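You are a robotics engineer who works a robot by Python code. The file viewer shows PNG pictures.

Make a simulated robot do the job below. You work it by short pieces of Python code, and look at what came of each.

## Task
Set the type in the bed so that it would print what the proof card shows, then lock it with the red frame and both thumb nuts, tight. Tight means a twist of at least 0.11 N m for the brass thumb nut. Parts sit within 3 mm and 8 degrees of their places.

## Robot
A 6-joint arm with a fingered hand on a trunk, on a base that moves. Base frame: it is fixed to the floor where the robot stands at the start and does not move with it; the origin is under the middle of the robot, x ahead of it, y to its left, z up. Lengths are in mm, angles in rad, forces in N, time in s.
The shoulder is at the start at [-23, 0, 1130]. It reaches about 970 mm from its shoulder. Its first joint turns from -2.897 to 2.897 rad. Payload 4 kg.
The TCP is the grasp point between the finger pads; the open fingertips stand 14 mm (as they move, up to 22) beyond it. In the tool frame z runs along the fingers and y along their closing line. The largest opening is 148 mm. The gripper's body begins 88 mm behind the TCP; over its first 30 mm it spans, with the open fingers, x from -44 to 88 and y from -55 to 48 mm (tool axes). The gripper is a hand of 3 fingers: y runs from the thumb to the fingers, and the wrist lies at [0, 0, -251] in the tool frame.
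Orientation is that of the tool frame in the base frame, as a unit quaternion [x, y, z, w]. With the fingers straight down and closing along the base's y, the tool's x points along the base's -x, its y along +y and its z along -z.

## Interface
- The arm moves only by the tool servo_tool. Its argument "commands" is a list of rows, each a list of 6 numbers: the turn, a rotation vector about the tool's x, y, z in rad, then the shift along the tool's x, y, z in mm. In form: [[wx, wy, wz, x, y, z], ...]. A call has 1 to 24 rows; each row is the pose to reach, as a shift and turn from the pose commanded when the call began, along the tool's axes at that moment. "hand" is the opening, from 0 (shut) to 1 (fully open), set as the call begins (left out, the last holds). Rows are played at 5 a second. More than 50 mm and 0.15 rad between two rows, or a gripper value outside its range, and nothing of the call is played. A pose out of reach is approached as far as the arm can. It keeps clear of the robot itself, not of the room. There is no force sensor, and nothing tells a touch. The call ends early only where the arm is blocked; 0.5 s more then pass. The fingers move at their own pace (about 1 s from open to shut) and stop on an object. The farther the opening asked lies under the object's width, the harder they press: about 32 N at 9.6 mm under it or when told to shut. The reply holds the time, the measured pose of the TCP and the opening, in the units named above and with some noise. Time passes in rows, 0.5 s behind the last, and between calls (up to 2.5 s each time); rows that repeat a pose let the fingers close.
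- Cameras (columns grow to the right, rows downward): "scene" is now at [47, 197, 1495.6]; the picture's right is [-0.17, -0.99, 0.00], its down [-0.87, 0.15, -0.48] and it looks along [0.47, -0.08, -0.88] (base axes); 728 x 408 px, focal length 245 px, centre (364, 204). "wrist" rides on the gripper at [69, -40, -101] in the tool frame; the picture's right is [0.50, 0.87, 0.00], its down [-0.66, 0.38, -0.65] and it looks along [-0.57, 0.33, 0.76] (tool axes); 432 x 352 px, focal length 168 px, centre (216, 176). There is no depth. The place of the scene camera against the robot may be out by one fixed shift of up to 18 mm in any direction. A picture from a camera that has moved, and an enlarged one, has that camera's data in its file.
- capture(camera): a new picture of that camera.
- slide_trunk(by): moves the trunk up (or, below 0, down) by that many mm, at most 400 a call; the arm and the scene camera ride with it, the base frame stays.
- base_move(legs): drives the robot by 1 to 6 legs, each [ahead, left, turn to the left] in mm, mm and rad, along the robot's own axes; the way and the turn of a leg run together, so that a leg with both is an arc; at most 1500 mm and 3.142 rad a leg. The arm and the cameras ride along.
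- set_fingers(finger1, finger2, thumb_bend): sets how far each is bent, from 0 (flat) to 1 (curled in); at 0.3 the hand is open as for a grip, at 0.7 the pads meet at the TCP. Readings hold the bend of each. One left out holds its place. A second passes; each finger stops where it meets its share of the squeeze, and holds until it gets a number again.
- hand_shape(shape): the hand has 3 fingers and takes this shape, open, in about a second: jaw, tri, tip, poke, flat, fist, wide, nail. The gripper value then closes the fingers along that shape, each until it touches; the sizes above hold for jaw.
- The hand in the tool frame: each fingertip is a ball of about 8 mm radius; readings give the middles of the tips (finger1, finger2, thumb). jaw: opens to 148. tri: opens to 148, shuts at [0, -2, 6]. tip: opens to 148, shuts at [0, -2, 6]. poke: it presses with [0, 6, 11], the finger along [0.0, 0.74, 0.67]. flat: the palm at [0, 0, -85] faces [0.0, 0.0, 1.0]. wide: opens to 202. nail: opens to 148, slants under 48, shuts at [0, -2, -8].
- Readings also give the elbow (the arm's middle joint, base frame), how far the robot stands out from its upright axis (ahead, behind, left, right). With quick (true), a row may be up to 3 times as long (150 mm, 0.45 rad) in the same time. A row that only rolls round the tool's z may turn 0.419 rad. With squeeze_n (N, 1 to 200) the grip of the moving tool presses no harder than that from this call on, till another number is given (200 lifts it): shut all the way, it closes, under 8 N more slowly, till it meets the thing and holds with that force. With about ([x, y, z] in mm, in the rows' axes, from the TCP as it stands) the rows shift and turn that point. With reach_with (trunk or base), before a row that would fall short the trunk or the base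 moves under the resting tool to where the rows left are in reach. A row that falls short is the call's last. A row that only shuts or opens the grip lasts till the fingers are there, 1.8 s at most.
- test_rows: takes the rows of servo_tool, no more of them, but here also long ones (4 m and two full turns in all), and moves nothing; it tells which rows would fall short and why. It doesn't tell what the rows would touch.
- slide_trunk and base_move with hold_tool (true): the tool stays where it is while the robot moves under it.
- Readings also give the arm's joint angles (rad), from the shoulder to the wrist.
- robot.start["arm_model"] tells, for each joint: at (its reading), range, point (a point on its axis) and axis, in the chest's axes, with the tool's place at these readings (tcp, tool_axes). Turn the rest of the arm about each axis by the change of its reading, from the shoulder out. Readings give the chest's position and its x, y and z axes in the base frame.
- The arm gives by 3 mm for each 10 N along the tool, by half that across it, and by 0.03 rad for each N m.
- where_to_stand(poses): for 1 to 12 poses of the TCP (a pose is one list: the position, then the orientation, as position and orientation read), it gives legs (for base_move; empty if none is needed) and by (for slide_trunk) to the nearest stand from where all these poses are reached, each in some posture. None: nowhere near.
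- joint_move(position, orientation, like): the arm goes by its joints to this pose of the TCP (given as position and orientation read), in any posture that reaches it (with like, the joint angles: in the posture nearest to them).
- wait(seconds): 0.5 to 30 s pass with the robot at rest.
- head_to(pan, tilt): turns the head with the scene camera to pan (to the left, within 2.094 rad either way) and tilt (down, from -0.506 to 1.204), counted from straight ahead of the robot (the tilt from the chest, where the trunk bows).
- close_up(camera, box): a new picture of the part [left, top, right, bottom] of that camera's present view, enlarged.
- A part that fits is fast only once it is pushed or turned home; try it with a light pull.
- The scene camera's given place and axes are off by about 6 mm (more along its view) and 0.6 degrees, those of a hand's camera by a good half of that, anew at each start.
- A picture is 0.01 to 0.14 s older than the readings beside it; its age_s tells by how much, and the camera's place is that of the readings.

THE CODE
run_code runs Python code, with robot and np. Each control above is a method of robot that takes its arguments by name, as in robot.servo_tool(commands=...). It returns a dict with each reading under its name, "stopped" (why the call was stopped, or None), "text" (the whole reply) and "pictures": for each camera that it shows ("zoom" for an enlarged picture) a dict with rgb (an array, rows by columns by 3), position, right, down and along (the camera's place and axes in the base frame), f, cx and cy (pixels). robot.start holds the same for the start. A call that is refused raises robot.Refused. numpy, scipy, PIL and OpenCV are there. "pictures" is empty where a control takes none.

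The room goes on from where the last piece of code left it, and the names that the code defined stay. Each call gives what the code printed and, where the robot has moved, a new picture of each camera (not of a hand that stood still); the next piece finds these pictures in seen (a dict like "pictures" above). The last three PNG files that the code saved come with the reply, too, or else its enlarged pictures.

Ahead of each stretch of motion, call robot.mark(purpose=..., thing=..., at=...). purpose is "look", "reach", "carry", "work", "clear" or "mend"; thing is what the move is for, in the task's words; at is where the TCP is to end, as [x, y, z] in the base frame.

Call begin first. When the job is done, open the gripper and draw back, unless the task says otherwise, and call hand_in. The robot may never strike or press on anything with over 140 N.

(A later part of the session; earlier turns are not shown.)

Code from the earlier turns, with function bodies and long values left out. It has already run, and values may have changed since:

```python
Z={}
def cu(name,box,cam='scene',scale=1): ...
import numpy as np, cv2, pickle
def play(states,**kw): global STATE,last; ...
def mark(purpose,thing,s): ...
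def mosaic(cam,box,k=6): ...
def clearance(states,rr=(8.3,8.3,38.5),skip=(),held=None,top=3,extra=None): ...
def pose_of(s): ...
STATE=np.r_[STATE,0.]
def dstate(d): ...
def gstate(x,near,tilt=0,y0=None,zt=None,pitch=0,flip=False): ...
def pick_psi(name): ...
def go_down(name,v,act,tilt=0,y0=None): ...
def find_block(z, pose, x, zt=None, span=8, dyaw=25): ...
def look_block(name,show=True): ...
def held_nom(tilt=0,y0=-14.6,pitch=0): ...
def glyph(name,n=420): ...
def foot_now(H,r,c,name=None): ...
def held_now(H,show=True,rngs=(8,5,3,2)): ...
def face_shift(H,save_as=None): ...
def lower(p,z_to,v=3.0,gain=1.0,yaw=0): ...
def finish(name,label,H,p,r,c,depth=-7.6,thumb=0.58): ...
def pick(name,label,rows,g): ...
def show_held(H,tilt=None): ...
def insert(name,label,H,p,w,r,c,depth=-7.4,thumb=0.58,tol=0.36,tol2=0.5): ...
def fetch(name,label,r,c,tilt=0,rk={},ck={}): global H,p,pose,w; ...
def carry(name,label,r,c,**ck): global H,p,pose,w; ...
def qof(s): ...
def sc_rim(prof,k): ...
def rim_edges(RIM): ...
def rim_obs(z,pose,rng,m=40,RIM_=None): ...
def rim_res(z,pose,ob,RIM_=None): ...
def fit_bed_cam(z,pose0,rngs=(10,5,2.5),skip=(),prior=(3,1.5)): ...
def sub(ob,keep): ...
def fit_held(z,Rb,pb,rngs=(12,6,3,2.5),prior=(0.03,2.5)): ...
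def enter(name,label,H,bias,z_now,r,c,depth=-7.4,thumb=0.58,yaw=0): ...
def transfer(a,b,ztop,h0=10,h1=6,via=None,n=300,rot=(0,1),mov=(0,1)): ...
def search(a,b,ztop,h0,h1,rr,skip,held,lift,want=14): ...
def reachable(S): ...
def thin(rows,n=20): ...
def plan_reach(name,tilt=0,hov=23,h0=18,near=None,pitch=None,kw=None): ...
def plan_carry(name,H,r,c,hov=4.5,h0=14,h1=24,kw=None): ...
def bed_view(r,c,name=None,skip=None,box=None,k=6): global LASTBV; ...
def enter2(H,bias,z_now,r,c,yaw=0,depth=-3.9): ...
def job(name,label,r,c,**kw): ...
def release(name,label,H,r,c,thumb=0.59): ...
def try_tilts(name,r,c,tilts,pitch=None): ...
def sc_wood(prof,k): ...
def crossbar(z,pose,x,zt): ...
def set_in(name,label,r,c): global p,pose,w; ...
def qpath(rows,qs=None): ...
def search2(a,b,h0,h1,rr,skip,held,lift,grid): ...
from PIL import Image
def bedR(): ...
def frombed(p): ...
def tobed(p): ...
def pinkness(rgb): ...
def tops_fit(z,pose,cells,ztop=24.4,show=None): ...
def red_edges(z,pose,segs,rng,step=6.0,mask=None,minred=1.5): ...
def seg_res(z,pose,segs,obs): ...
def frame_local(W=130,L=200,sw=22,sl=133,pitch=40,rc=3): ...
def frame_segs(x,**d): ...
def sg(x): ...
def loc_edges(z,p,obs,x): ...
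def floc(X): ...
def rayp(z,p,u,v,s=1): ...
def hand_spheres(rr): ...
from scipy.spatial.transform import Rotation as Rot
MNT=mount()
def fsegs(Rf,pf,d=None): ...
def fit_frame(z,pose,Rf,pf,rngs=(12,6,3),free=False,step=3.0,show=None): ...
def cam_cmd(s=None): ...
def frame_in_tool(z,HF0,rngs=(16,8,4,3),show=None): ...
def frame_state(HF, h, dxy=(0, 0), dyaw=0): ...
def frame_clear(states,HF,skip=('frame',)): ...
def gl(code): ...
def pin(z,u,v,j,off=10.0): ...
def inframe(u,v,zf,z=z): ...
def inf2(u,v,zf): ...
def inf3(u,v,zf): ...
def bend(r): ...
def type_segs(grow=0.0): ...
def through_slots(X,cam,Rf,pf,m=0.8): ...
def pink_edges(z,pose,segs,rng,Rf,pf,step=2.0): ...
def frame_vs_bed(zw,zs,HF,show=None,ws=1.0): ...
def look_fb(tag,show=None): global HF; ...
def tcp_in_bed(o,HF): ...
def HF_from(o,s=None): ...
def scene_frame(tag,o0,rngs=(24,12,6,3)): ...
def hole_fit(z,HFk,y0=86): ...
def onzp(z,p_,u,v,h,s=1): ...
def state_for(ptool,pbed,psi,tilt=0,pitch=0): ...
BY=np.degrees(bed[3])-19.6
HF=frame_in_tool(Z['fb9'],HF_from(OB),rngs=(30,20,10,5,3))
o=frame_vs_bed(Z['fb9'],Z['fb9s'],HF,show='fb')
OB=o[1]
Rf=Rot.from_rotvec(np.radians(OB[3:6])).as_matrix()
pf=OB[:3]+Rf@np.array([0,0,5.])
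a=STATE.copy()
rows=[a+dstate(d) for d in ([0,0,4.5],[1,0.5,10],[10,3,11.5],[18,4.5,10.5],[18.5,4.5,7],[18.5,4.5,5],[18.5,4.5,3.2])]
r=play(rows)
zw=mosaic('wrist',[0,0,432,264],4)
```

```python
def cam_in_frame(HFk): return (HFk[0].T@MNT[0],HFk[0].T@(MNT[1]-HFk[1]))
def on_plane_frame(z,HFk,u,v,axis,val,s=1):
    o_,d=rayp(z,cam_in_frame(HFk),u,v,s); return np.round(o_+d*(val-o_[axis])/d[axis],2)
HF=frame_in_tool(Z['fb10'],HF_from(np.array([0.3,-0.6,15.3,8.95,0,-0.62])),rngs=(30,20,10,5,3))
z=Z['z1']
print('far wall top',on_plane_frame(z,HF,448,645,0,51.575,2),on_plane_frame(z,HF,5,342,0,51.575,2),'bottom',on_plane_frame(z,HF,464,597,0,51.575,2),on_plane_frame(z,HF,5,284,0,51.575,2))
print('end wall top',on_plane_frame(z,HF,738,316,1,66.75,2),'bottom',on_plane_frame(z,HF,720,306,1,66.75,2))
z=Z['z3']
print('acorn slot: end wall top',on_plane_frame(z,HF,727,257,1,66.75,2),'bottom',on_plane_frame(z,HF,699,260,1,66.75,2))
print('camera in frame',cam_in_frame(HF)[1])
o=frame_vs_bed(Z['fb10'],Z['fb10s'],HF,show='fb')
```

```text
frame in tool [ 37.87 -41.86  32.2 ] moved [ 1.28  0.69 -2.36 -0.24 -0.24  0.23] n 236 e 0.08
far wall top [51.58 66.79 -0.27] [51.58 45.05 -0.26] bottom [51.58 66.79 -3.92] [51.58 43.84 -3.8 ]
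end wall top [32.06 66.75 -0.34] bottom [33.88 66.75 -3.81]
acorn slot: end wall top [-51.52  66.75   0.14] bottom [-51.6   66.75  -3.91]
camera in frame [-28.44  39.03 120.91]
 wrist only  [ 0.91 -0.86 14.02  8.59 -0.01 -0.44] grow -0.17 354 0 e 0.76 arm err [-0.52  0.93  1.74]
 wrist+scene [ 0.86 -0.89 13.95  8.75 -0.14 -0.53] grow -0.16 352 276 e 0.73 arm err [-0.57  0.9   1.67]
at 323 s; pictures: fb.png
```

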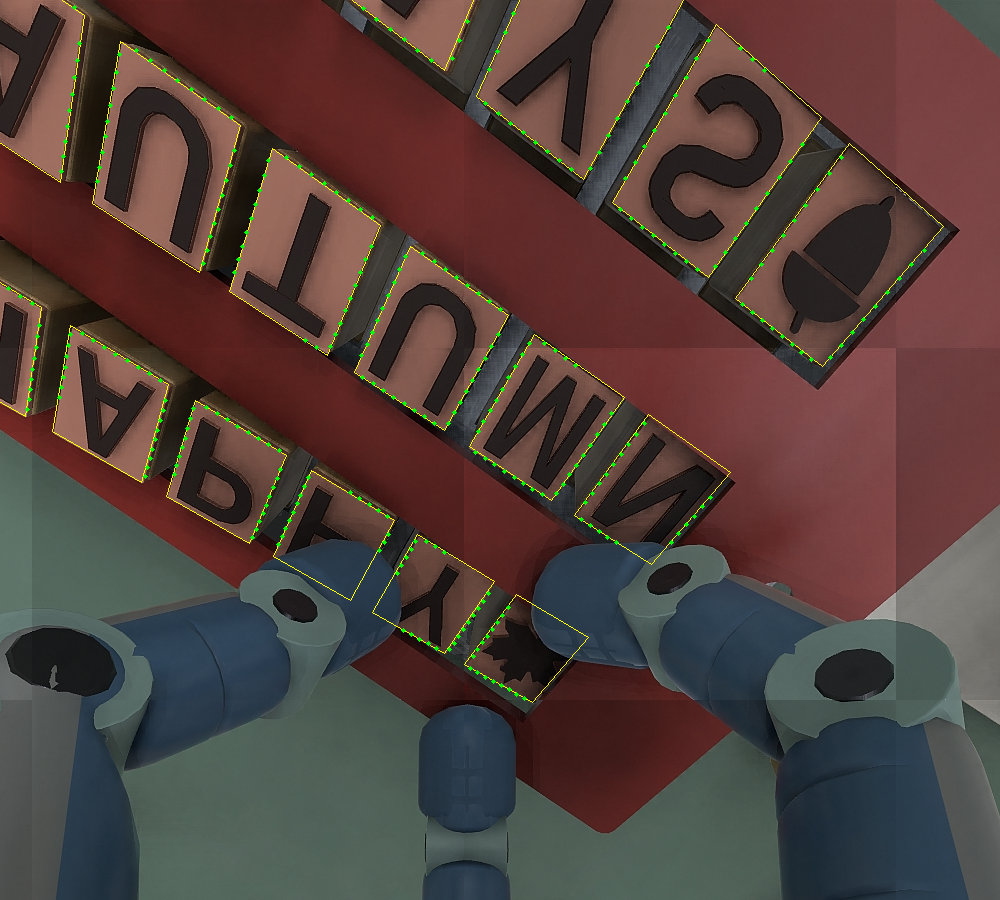

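```python
sH=state_for([0,-23.5,6],[79,86,30],-90+BY,0,0); print(STATE,sH)
a=STATE.copy()
top=a[2]+16
def mix(f,z): 
    s=a+(sH-a)*f; s[2]=z; return s
rows=[mix(0,a[2]+7),mix(0.12,top-2),mix(0.45,top),mix(0.8,top),mix(0.98,top-3),mix(1,top-11),mix(1,sH[2]+3),sH]
for s in rows[4:7]: s[0]+=1.5
print(np.round(rows,1))
print(clearance(rows,rr=(23,23,23),top=4,skip=('frame',)))
for s in rows:
    Rc,pc=pose_of(s); print(np.round([tobed(pc+Rc@np.array(t)) for t in ([20,11.5,6],[-20,11.5,6],[0,-23.5,6])],0).tolist())
```

```text
[452.38 -76.82 862.99 -90.53   0.     8.  ] [492.68 -11.83 855.64 -90.53   0.     0.  ]
[[452.4 -76.8 870.  -90.5   0.    8. ]
 [457.2 -69.  877.  -90.5   0.    7. ]
 [470.5 -47.6 879.  -90.5   0.    4.4]
 [484.6 -24.8 879.  -90.5   0.    1.6]
 [493.4 -13.1 876.  -90.5   0.    0.2]
 [494.2 -11.8 868.  -90.5   0.    0. ]
 [494.2 -11.8 858.6 -90.5   0.    0. ]
 [492.7 -11.8 855.6 -90.5   0.    0. ]]
[(10.2, 'N', 0, 0), (10.7, 'leaf', 0, 7), (13.3, 'P2', 0, 14), (13.7, 'M', 0, 0)]
[[19.0, 55.0, 43.0], [59.0, 55.0, 43.0], [39.0, 20.0, 48.0]]
[[24.0, 63.0, 50.0], [64.0, 63.0, 50.0], [44.0, 28.0, 54.0]]
[[37.0, 85.0, 52.0], [77.0, 85.0, 52.0], [57.0, 50.0, 55.0]]
[[51.0, 108.0, 53.0], [91.0, 108.0, 53.0], [71.0, 73.0, 54.0]]
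[[60.0, 120.0, 50.0], [100.0, 120.0, 50.0], [80.0, 85.0, 50.0]]
[[60.0, 121.0, 42.0], [100.0, 121.0, 42.0], [80.0, 86.0, 42.0]]
[[60.0, 121.0, 33.0], [100.0, 121.0, 33.0], [80.0, 86.0, 33.0]]
[[59.0, 121.0, 30.0], [99.0, 121.0, 30.0], [79.0, 86.0, 30.0]]
at 323 s; pictures: none, as the robot has not moved
```

```python
rows+= [sH+dstate([-d,0,0]) for d in (1.8,3.1,4.1,5.0,5.8)]
mark('work','red frame',rows[-1])
r=play(rows); print(r['fingertips'],r['position'],pose_of(STATE)[1])
o2=scene_frame('fb11s',np.array([0,0,0.5,0,0,0.]))
```

```text
[[19.2, 11.2, 6.4], [-20.2, 12.8, 5.4], [-0.5, -23.5, 6.1]] [461.7, 151.9, 856.1] [462.62 152.23 855.64]
fb11s 6.00 times; it has an f, cx and cy of its own 1472.5 136.0 276.0
 frame in bed [-0.21  0.25 15.15  8.93 -0.08 -0.18] 438 0.11
at 326 s; pictures: scene, wrist, fb11s.png
```

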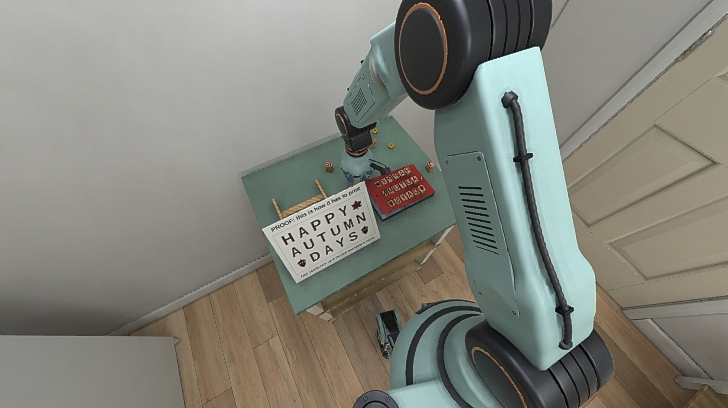

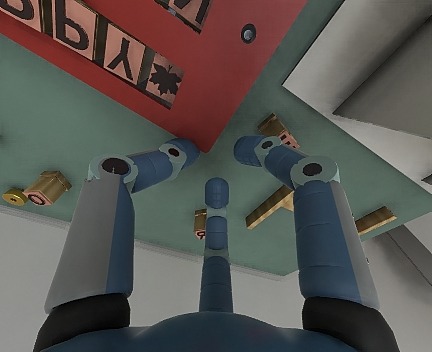

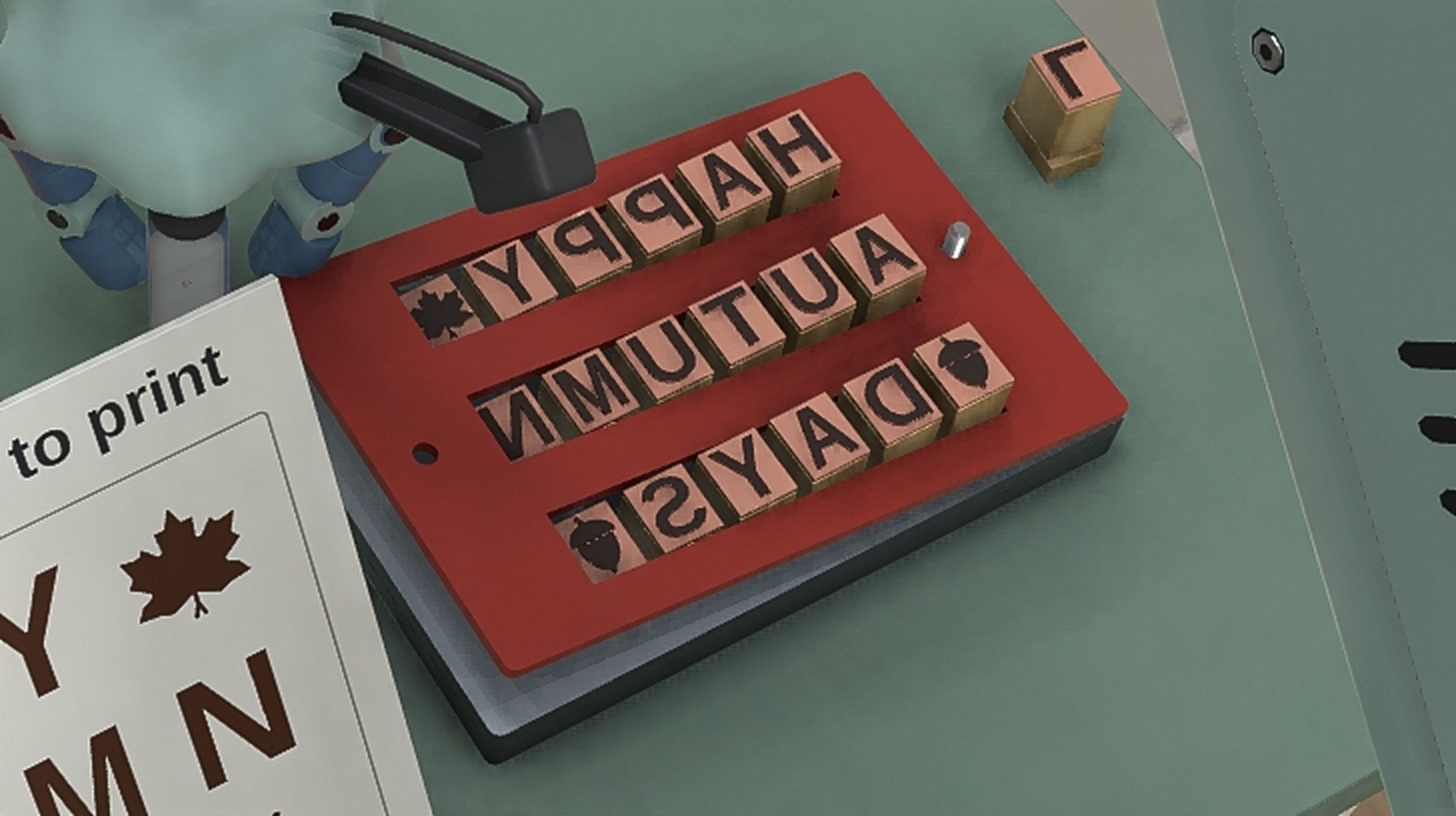

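```python
a1=cu('z1',[130,45,202,110],'wrist',2); a2=cu('z2',[150,0,270,60],'wrist',2)
zw=mosaic('wrist',[0,0,432,264],4); Z['fb11']=zw
HF=frame_in_tool(zw,HF_from(np.array([0.1,-0.6,14.5,8.95,0,-0.2])),rngs=(30,20,10,5,3))
print('camera in frame',cam_in_frame(HF)[1],'thumb',HF[0].T@(np.array([0,-23.5,6])-HF[1]))
```

```text
z1 5.41 times; it has an f, cx and cy of its own 910.2 486.8 709.4
z2 3.60 times; it has an f, cx and cy of its own 605.1 237.6 633.6
 frame in tool [  72.24 -111.25   17.44] moved [ 1.01  0.64 -0.28 -0.   -0.28  0.15] n 119 e 0.06
camera in frame [ 6.27 88.76 99.74] thumb [72.21 88.48 -2.53]
at 326 s; pictures: z1.png, z2.png
```

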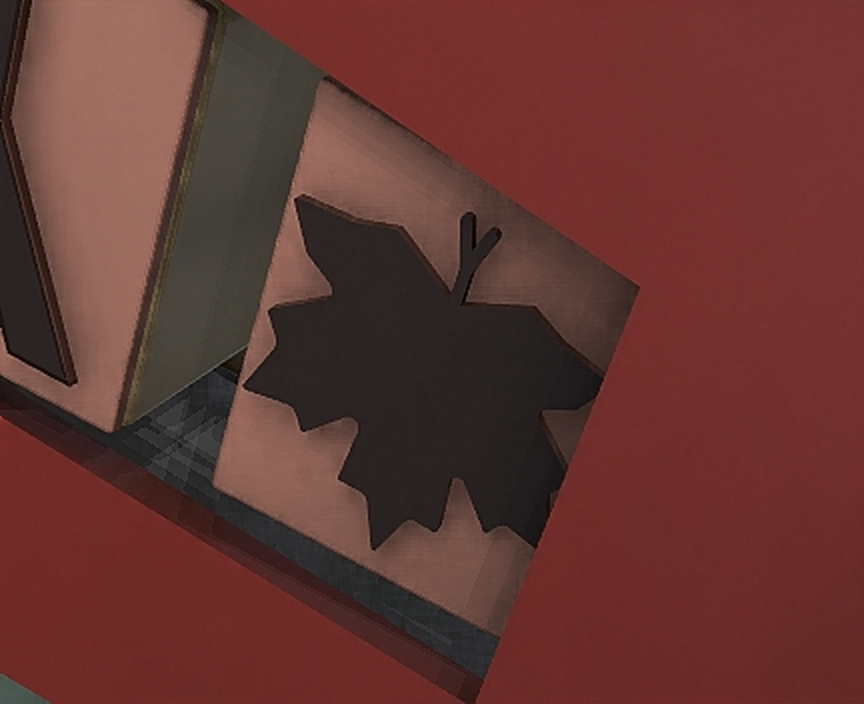

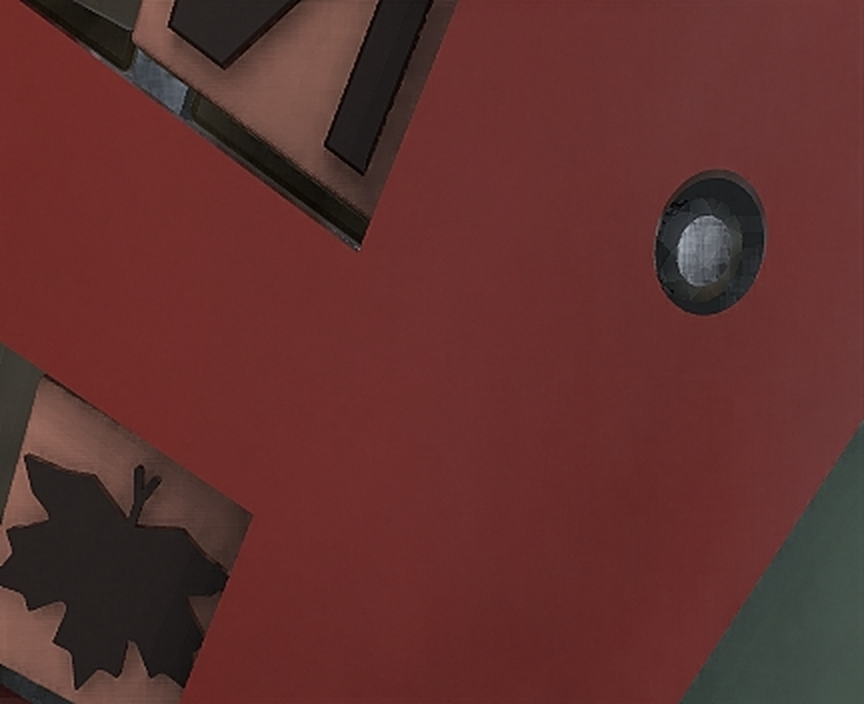

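```python
def rel_end(z,HFk,u,v,s=2,theta=8.95,zE=25.4):
    # level coordinates with the origin on the bottom edge of the slots' left end; the pink face lies at 24.4
    Rt=Rot.from_rotvec([np.radians(theta),0,0]).as_matrix()
    o_,d=rayp(z,cam_in_frame(HFk),u,v,s); o_=Rt@(o_-[0,66.75,-4]); d=Rt@d
    return np.round(o_+d*((24.4-zE)-o_[2])/d[2],2)
for zE in (25.4,25.9):
    print(zE,'leaf right edge',rel_end(Z['z1'],HF,214,486,zE=zE),rel_end(Z['z1'],HF,322,80,zE=zE),'Y left edge',rel_end(Z['z1'],HF,112,431,zE=zE),'N right',rel_end(Z['z2'],HF,134,45,zE=zE))
for zE in (25.4,25.9):
    Rt=Rot.from_rotvec([np.radians(8.95),0,0]).as_matrix()
    o_,d=rayp(Z['z2'],cam_in_frame(HF),705,250,2); o_=Rt@(o_-[0,66.75,-4]); d=Rt@d
    print('left stud',np.round(o_+d*((15.9-zE)-o_[2])/d[2],2))
zq=cu('z3',[136,0,172,20],'wrist',2); zq2=cu('z4',[236,22,262,46],'wrist',2)
```

```text
25.4 leaf right edge [ 49.59 -17.08  -1.  ] [ 29.3  -17.37  -1.  ] Y left edge [ 49.65 -22.46  -1.  ] N right [  9.96 -17.46  -1.  ]
25.9 leaf right edge [ 49.8  -17.19  -1.5 ] [ 29.41 -17.48  -1.5 ] Y left edge [ 49.85 -22.59  -1.5 ] N right [  9.98 -17.57  -1.5 ]
left stud [-0.63 20.37 -9.5 ]
left stud [ -0.66  20.43 -10.  ]
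z3 12.00 times; it has an f, cx and cy of its own 2017.0 960.0 2112.0
z4 14.67 times; it has an f, cx and cy of its own 2465.2 -268.0 2258.7
at 326 s; pictures: z3.png, z4.png
```

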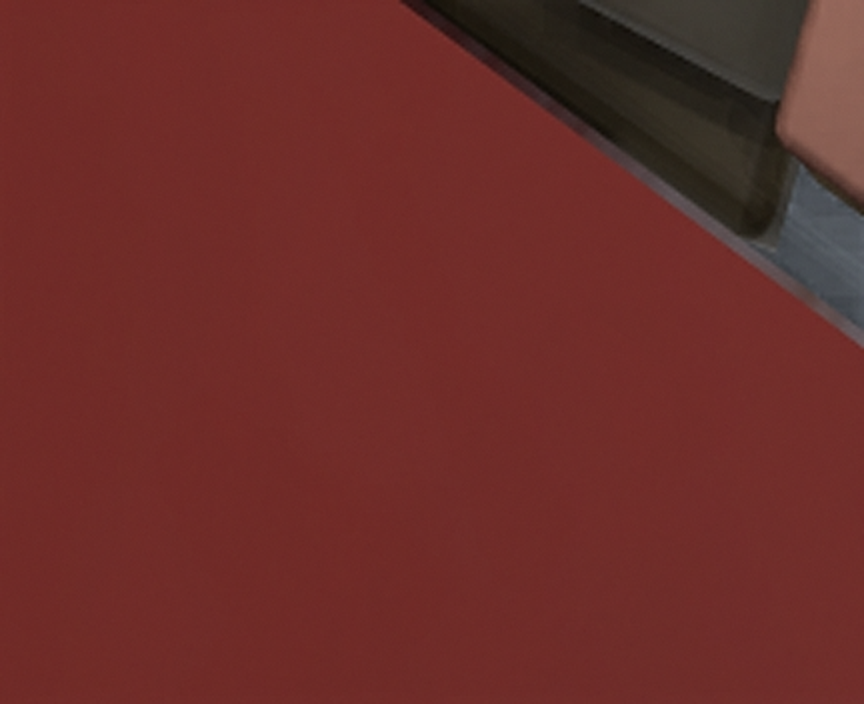

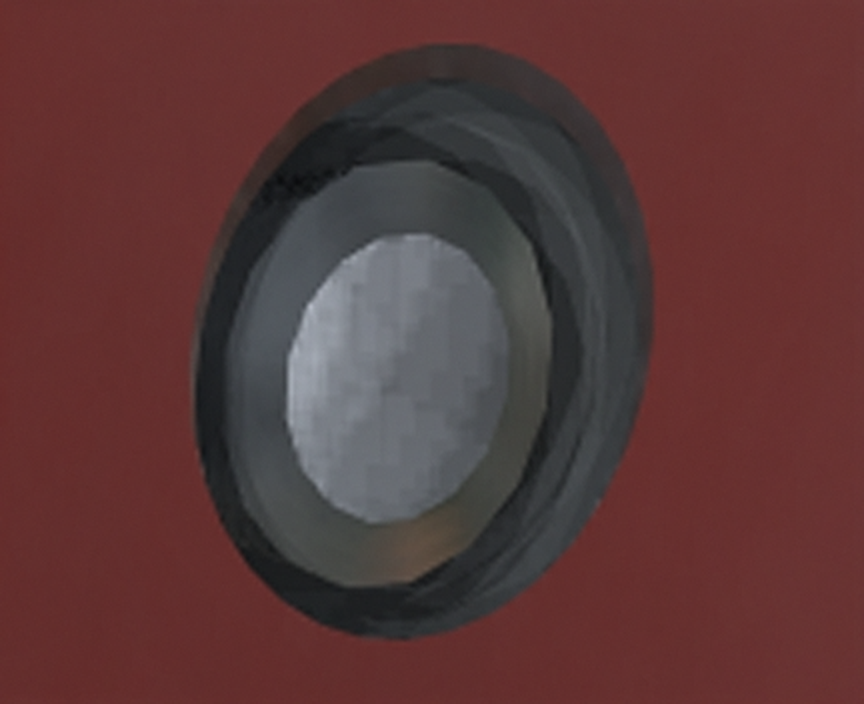

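```python
sH=state_for([0,13,6],[20.4,55.0,34.3],-90+BY,0,8); print(STATE,sH)
a=STATE.copy(); top=879
def mix(f,z,dx=0): 
    s=a+(sH-a)*f; s[2]=z; s[0]+=dx; return s
rows=[mix(0,a[2]+7,2.5),mix(0.05,top-5,2),mix(0.3,top),mix(0.65,top),mix(0.93,top-4),mix(1,sH[2]+8),mix(1,sH[2]+3),sH]
rows+=[sH+dstate([0,-d,0]) for d in (1.3,3.0,4.8,6.3)]
for s in rows:
    Rc,pc=pose_of(s); print(np.round([tobed(pc+Rc@np.array(t)) for t in ([22.7,13,6],[-22.7,13,6],[0,-26,6])],0).tolist())
mark('work','red frame',rows[-1])
r=play(rows,hand=0.175); print(r['fingertips'],r['position'],pose_of(STATE)[1])
o2=scene_frame('fb12s',np.array([0,0,0.5,0,0,0.]))
zw=mosaic('wrist',[0,0,432,264],4); Z['fb12']=zw
Image.fromarray(zw['rgb']).save('fb12w.png')
```

```text
[486.88 -11.78 855.64 -90.53   0.     0.  ] [433.47 -77.83 861.69 -90.53   0.     8.  ]
[[53.0, 123.0, 37.0], [98.0, 123.0, 37.0], [76.0, 84.0, 37.0]]
[[50.0, 119.0, 48.0], [95.0, 119.0, 48.0], [73.0, 80.0, 49.0]]
[[35.0, 102.0, 53.0], [80.0, 102.0, 53.0], [57.0, 63.0, 54.0]]
[[16.0, 79.0, 52.0], [62.0, 79.0, 52.0], [39.0, 40.0, 56.0]]
[[1.0, 60.0, 48.0], [47.0, 60.0, 48.0], [24.0, 21.0, 53.0]]
[[-2.0, 55.0, 42.0], [43.0, 55.0, 42.0], [20.0, 16.0, 48.0]]
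[[-2.0, 55.0, 37.0], [43.0, 55.0, 37.0], [20.0, 16.0, 43.0]]
[[-2.0, 55.0, 34.0], [43.0, 55.0, 34.0], [20.0, 16.0, 40.0]]
[[-2.0, 54.0, 34.0], [43.0, 54.0, 34.0], [20.0, 15.0, 40.0]]
[[-2.0, 52.0, 34.0], [43.0, 52.0, 34.0], [20.0, 13.0, 40.0]]
[[-2.0, 50.0, 34.0], [43.0, 50.0, 34.0], [20.0, 12.0, 40.0]]
[[-2.0, 49.0, 34.0], [43.0, 49.0, 34.0], [20.0, 10.0, 40.0]]
[[21.9, 12.1, 5.1], [-21.3, 13.2, 6.3], [0.0, -25.2, 5.7]] [436.0, 65.2, 863.1] [436.52  66.14 861.69]
fb12s 6.00 times; it has an f, cx and cy of its own 1472.5 136.0 276.0
 frame in bed [-0.47  0.12 15.94  9.02 -0.03 -0.24] 330 0.21
at 329 s; pictures: scene, wrist, fb12s.png, fb12w.png
```

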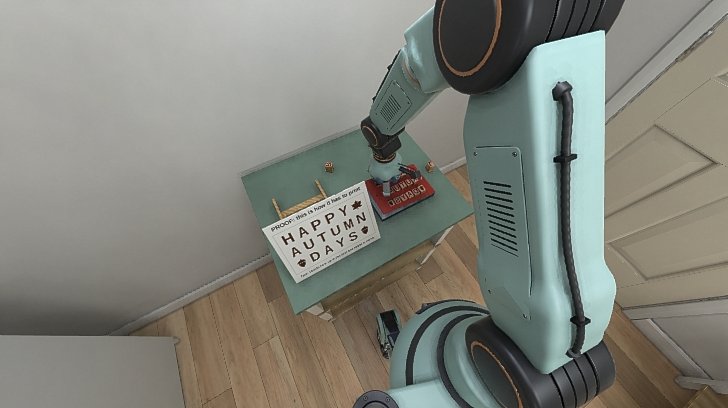

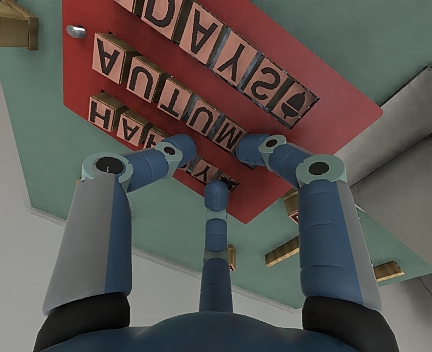

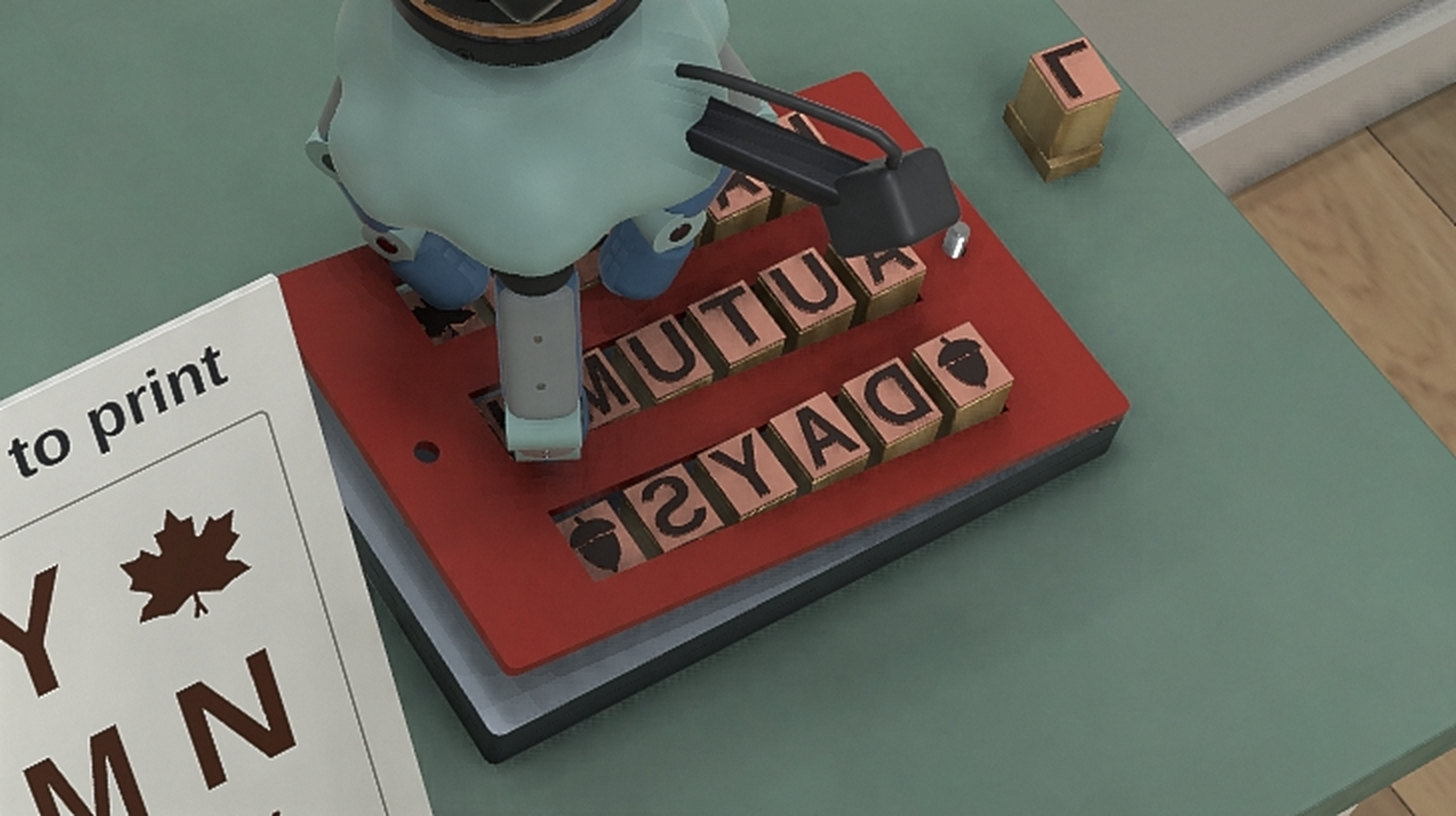

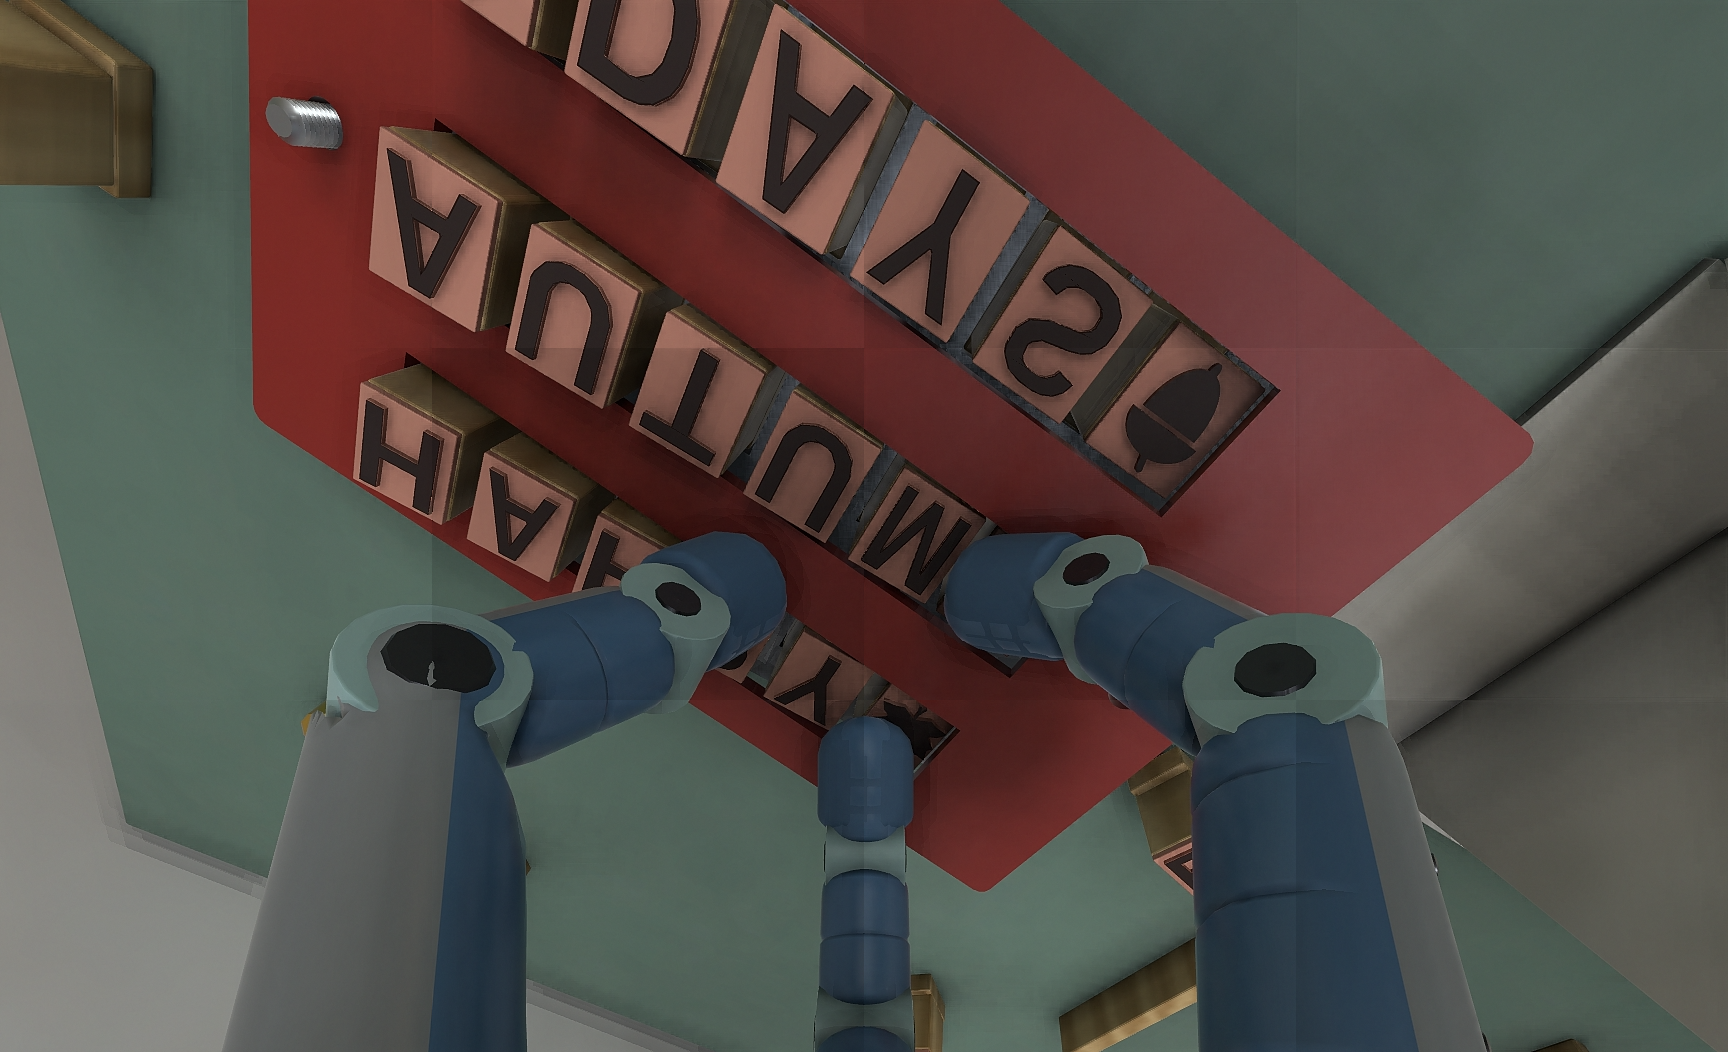

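```python
a1=cu('z1',[204,158,248,194],'wrist',2); a2=cu('z2',[228,120,288,172],'wrist',2)
HF=frame_in_tool(Z['fb12'],HF_from(np.array([0.1,-0.6,14.5,8.95,0,-0.2])),rngs=(30,20,10,5,3))
o=frame_vs_bed(Z['fb12'],Z['fb12s'],HF,show='fb')
print(cam_in_frame(HF)[1])
for tip in r['fingertips']: print('tip in frame',np.round(HF[0].T@(np.array(tip)-HF[1]),1))
```

```text
z1 9.78 times; it has an f, cx and cy of its own 1643.5 118.2 176.0
z2 6.77 times; it has an f, cx and cy of its own 1137.8 -68.3 379.1
 frame in tool [ 19.08 -35.7   28.98] moved [ 1.67 -0.16 -0.52 -0.26 -0.09  0.02] n 259 e 0.09
 wrist only  [ 0.43 -1.35 14.22  8.68  0.27 -0.22] grow -0.17 337 0 e 0.63 arm err [-0.89  1.38  0.89]
 wrist+scene [ 0.43 -1.36 14.2   8.84 -0.06 -0.22] grow -0.16 337 245 e 0.69 arm err [-0.89  1.36  0.88]
[-47.38  32.29 119.51]
tip in frame [-3.  52.6  9.2]
tip in frame [40.2 53.5  7.7]
tip in frame [19.  16.8 19.3]
at 329 s; pictures: z1.png, z2.png, fb.png
```

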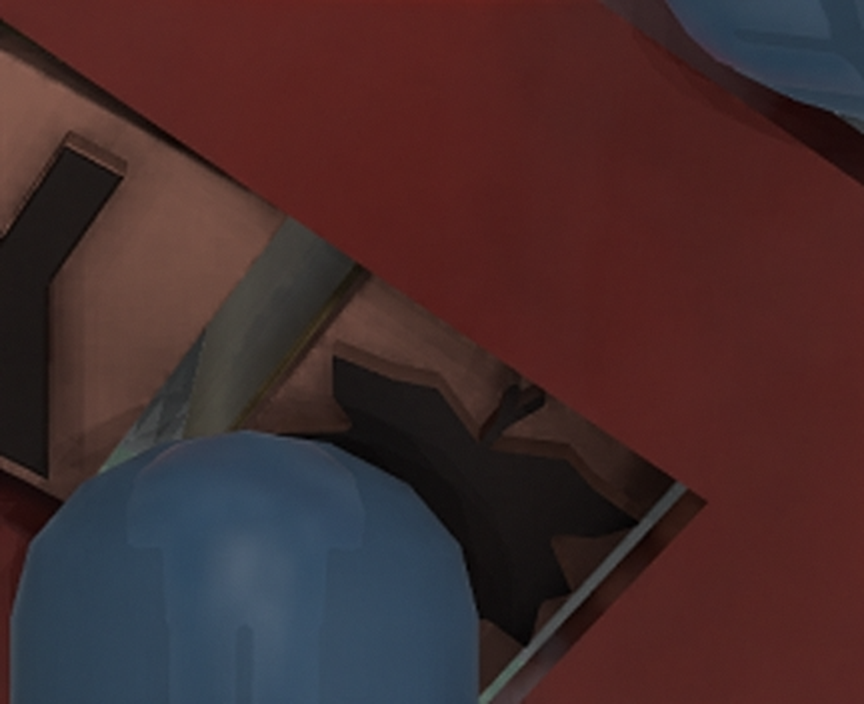

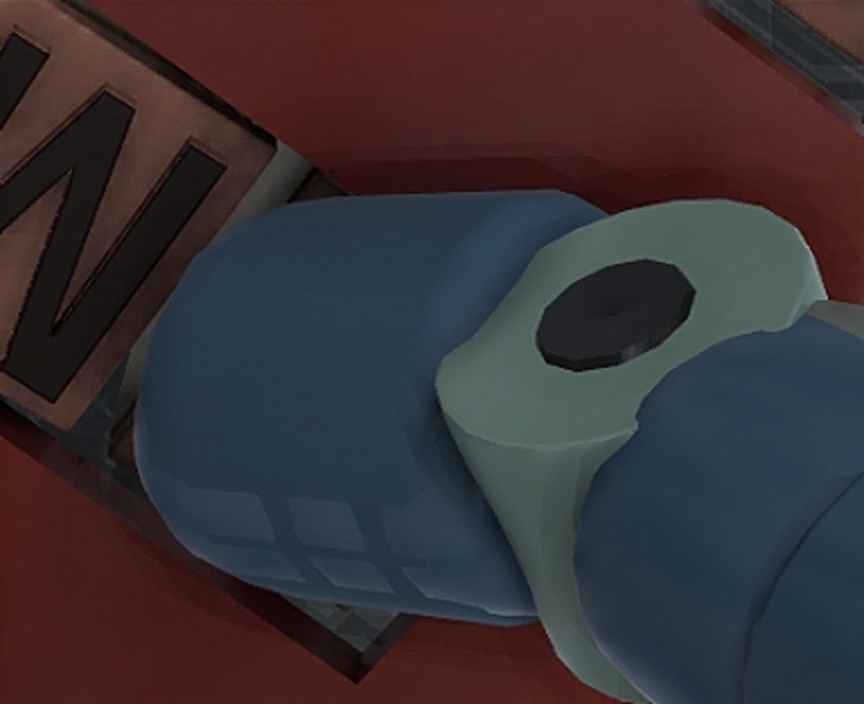

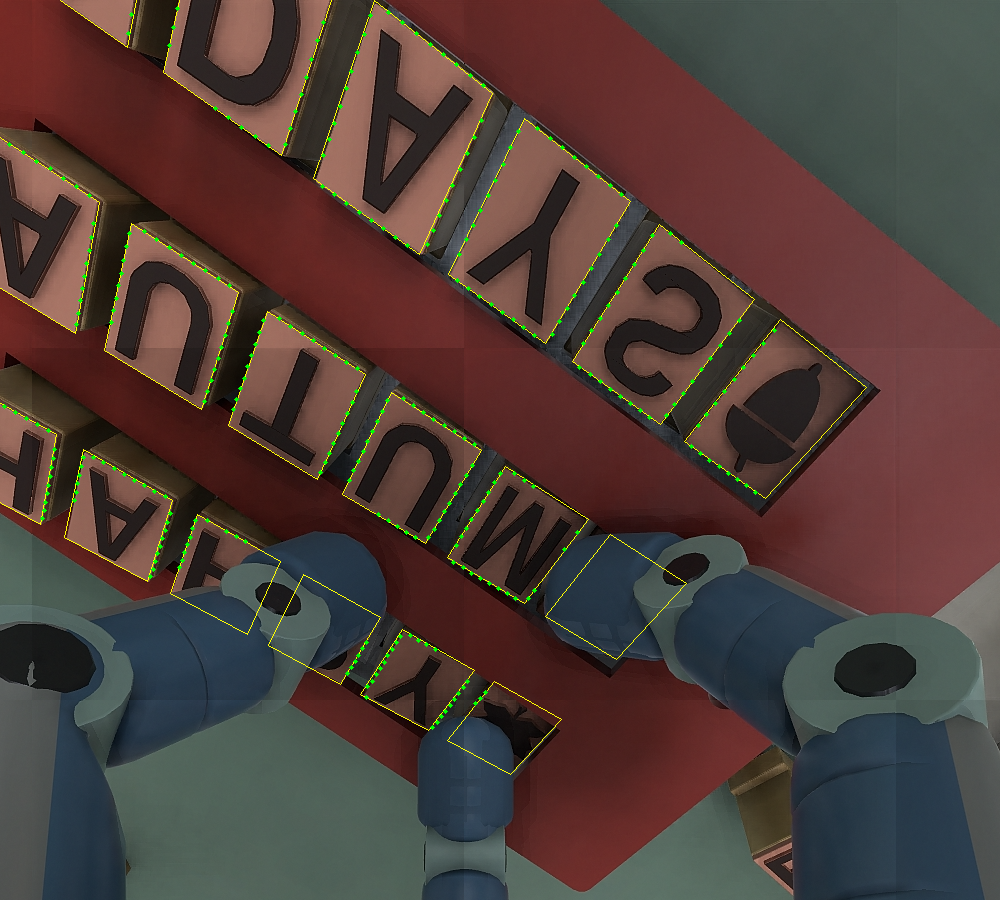

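```python
a3=cu('z3',[280,84,326,134],'wrist',2)
z=Z['z1']
print('leaf left',rel_end(z,HF,676,482),rel_end(z,HF,484,690),'leaf right',rel_end(z,HF,372,274),'Y left',rel_end(z,HF,288,216))
z=Z['z2']; print('N right',rel_end(z,HF,321,174),'M left',rel_end(z,HF,277,143),'N far left corner',rel_end(z,HF,352,611))
print(z['f'])
```

```text
z3 7.04 times; it has an f, cx and cy of its own 1183.3 -396.5 647.7
leaf left [31.64 -0.14 -1.  ] [47.68 -0.09 -1.  ] leaf right [ 29.9  -17.64  -1.  ] Y left [ 29.42 -22.29  -1.  ]
N right [-10.89 -20.24  -1.  ] M left [-10.99 -23.2   -1.  ] N far left corner [10.07 -1.87 -1.  ]
1137.8
at 329 s; pictures: z3.png
```

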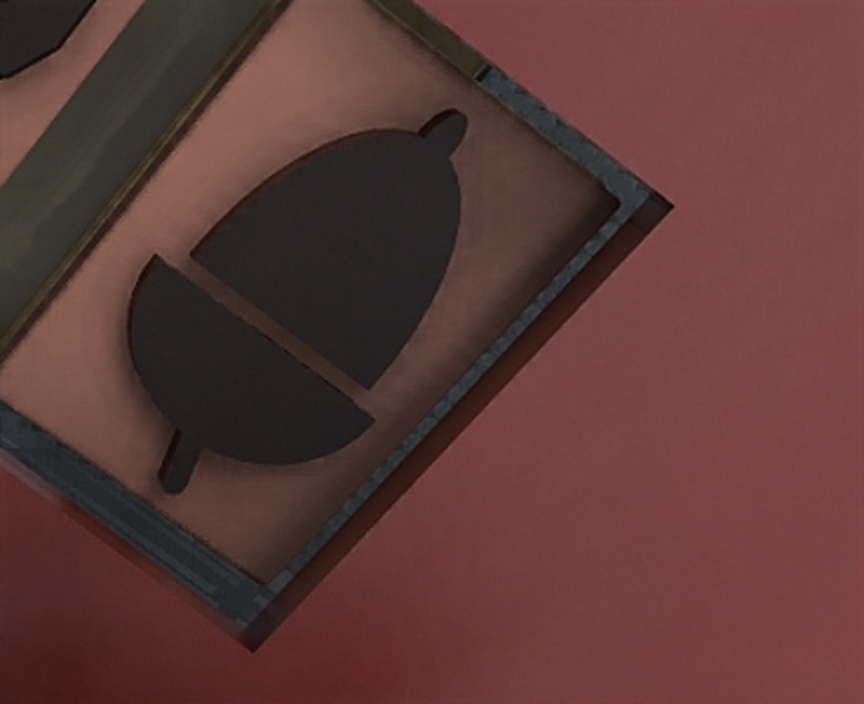

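```python
a=STATE.copy(); Rc,pc=pose_of(a); piv=np.array([22,12.5,8.]); pb=tobed(pc+Rc@piv)
rows=[state_for(piv,pb+[0,dy,dz],a[3]+dp,tl,8) for dp,tl,dy,dz in ((0,1.6,0,0),(0,3.0,0,0.2),(-1.5,3.0,0,0.2),(-3.0,3.0,0,0.2),(-4.5,3.0,0,0.2))]
for s in [a]+rows:
    Rc,pc=pose_of(s); print(np.round([tobed(pc+Rc@np.array(t)) for t in ([22,12.5,6],[-22,12.5,6],[0,-25.5,6])],1).tolist())
mark('work','red frame',rows[-1])
r=play(rows); print(r['fingertips'],r['position'],pose_of(STATE)[1])
o2=scene_frame('fb13s',np.array([0,0,0.5,0,0,0.]))
zw=mosaic('wrist',[0,0,432,264],4); Z['fb13']=zw
Image.fromarray(zw['rgb']).save('fb13w.png')
```

```text
[[-1.6, 48.2, 34.4], [42.4, 48.2, 34.4], [20.4, 10.6, 39.7]]
[[-1.5, 48.2, 34.4], [42.4, 48.0, 33.2], [20.4, 10.5, 39.0]]
[[-1.5, 48.2, 34.6], [42.4, 47.9, 32.3], [20.5, 10.4, 38.7]]
[[-1.5, 48.2, 34.6], [42.4, 46.7, 32.3], [19.5, 9.8, 38.7]]
[[-1.5, 48.2, 34.6], [42.4, 45.6, 32.3], [18.5, 9.3, 38.7]]
[[-1.5, 48.2, 34.6], [42.3, 44.4, 32.3], [17.5, 8.8, 38.7]]
[[21.5, 13.3, 5.7], [-21.1, 13.1, 6.0], [0.0, -25.2, 5.7]] [437.5, 63.1, 864.1] [436.59  64.17 860.74]
fb13s 6.00 times; it has an f, cx and cy of its own 1472.5 136.0 276.0
 frame in bed [-0.24 -0.26 15.61  9.02  0.04 -0.31] 329 0.16
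at 330 s; pictures: scene, wrist, fb13s.png, fb13w.png
```

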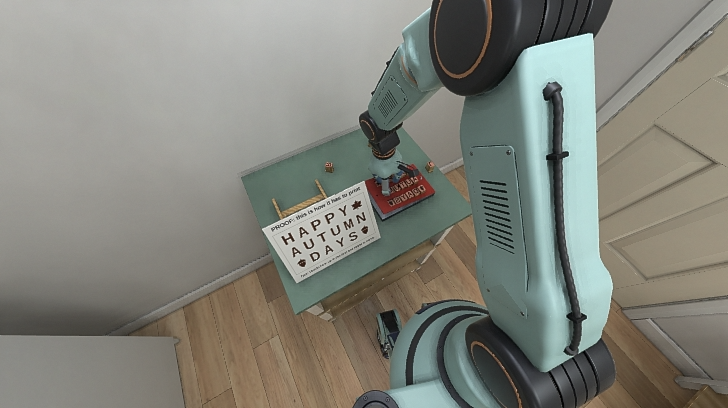

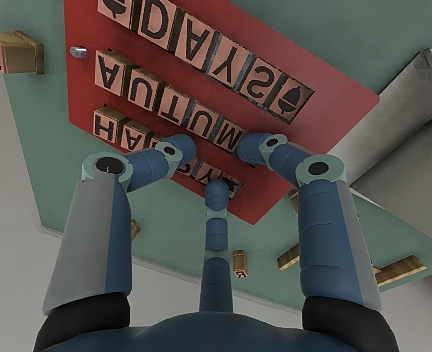

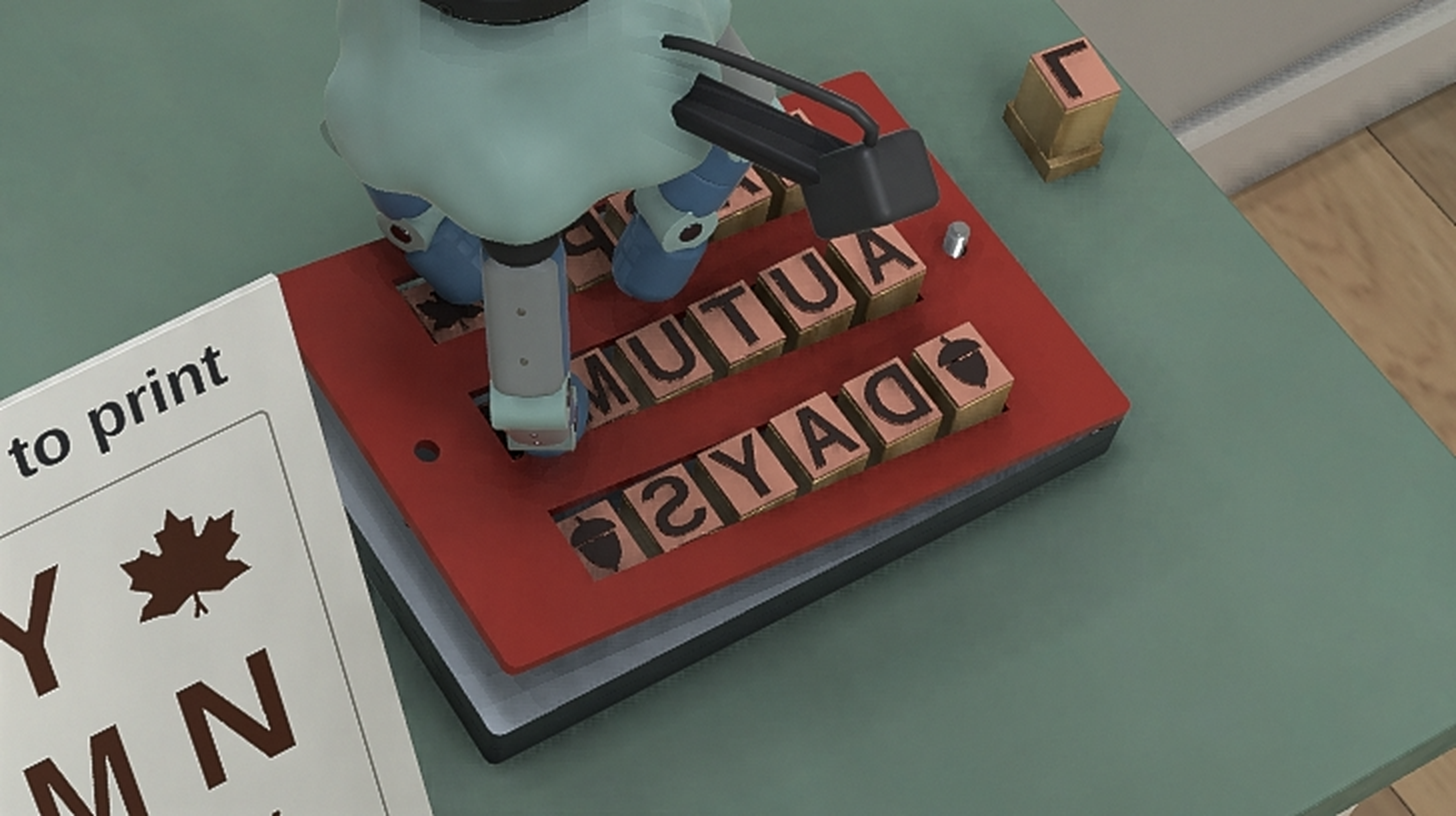

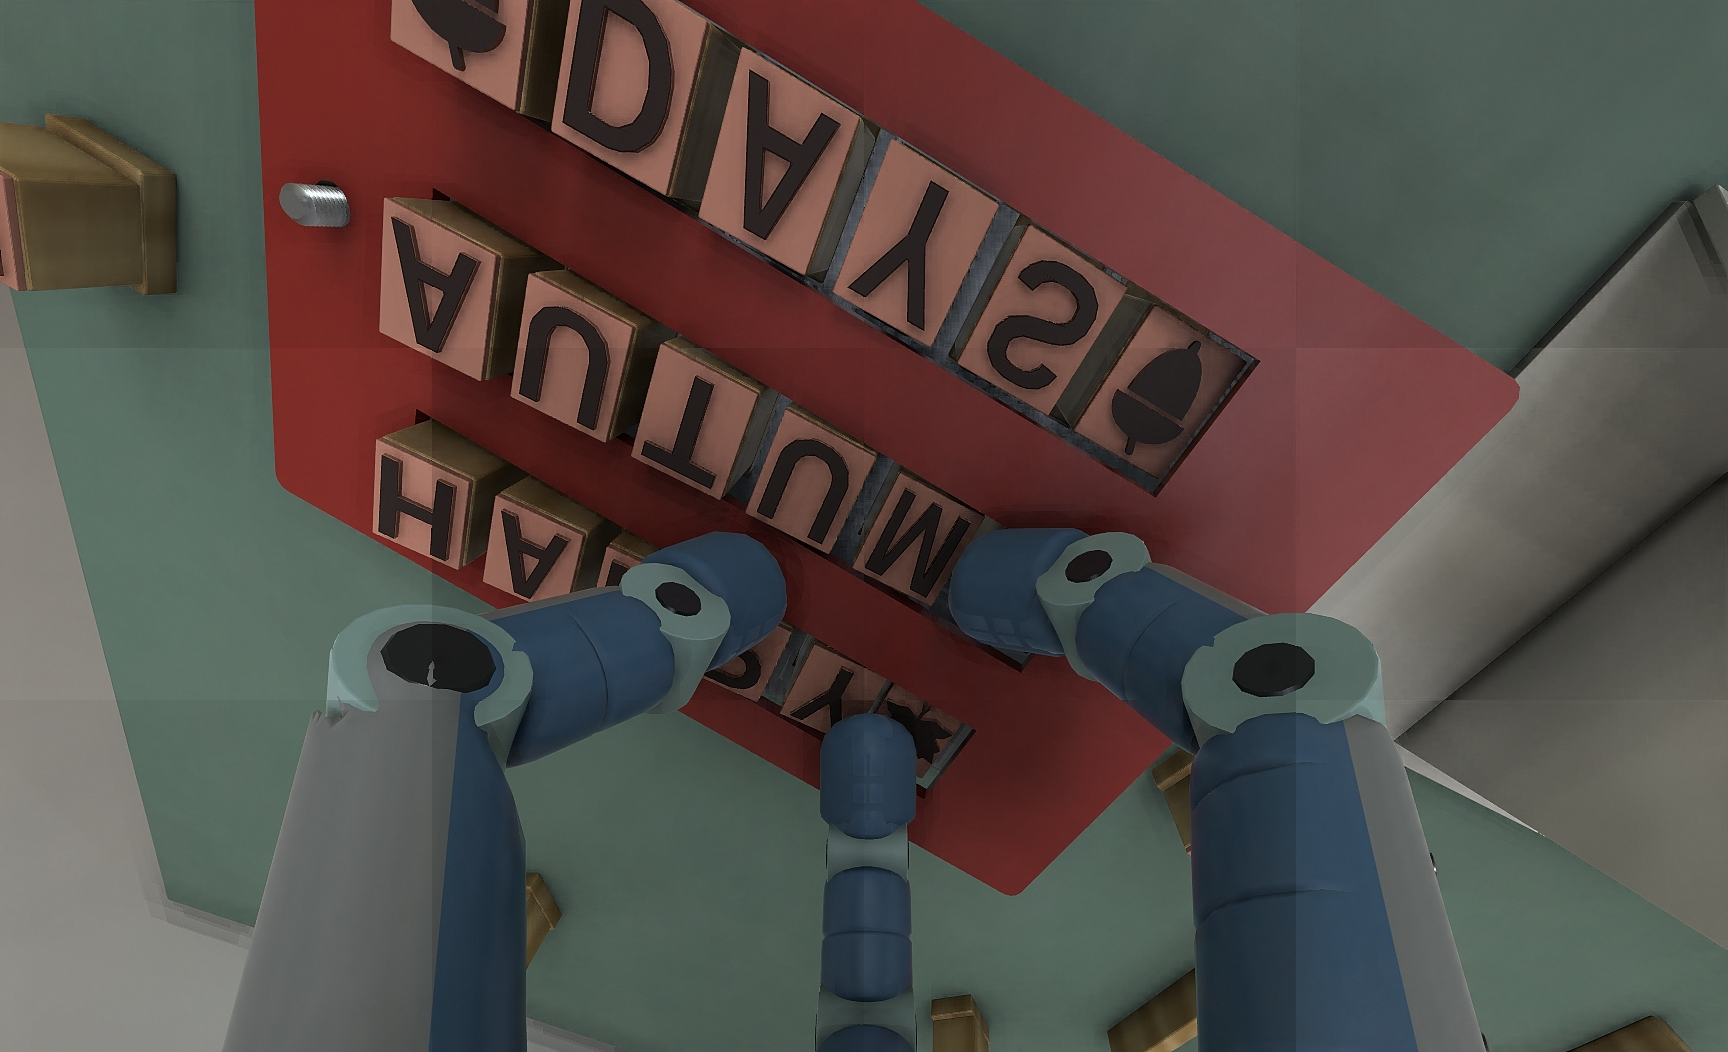

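```python
import inspect
print(STATE)
r=robot.capture(camera='wrist'); print(r['text'])
from PIL import Image
Image.fromarray(r['pictures']['wrist']['rgb']).resize((1296,1056),Image.LANCZOS).save('w0.png')
r=robot.capture(camera='scene')
Image.fromarray(r['pictures']['scene']['rgb']).resize((1456,816),Image.LANCZOS).save('s0.png')
```

```text
[432.81 -86.   860.74 -95.03   3.     8.  ]
taken
at 330 s; pictures: w0.png, s0.png
```

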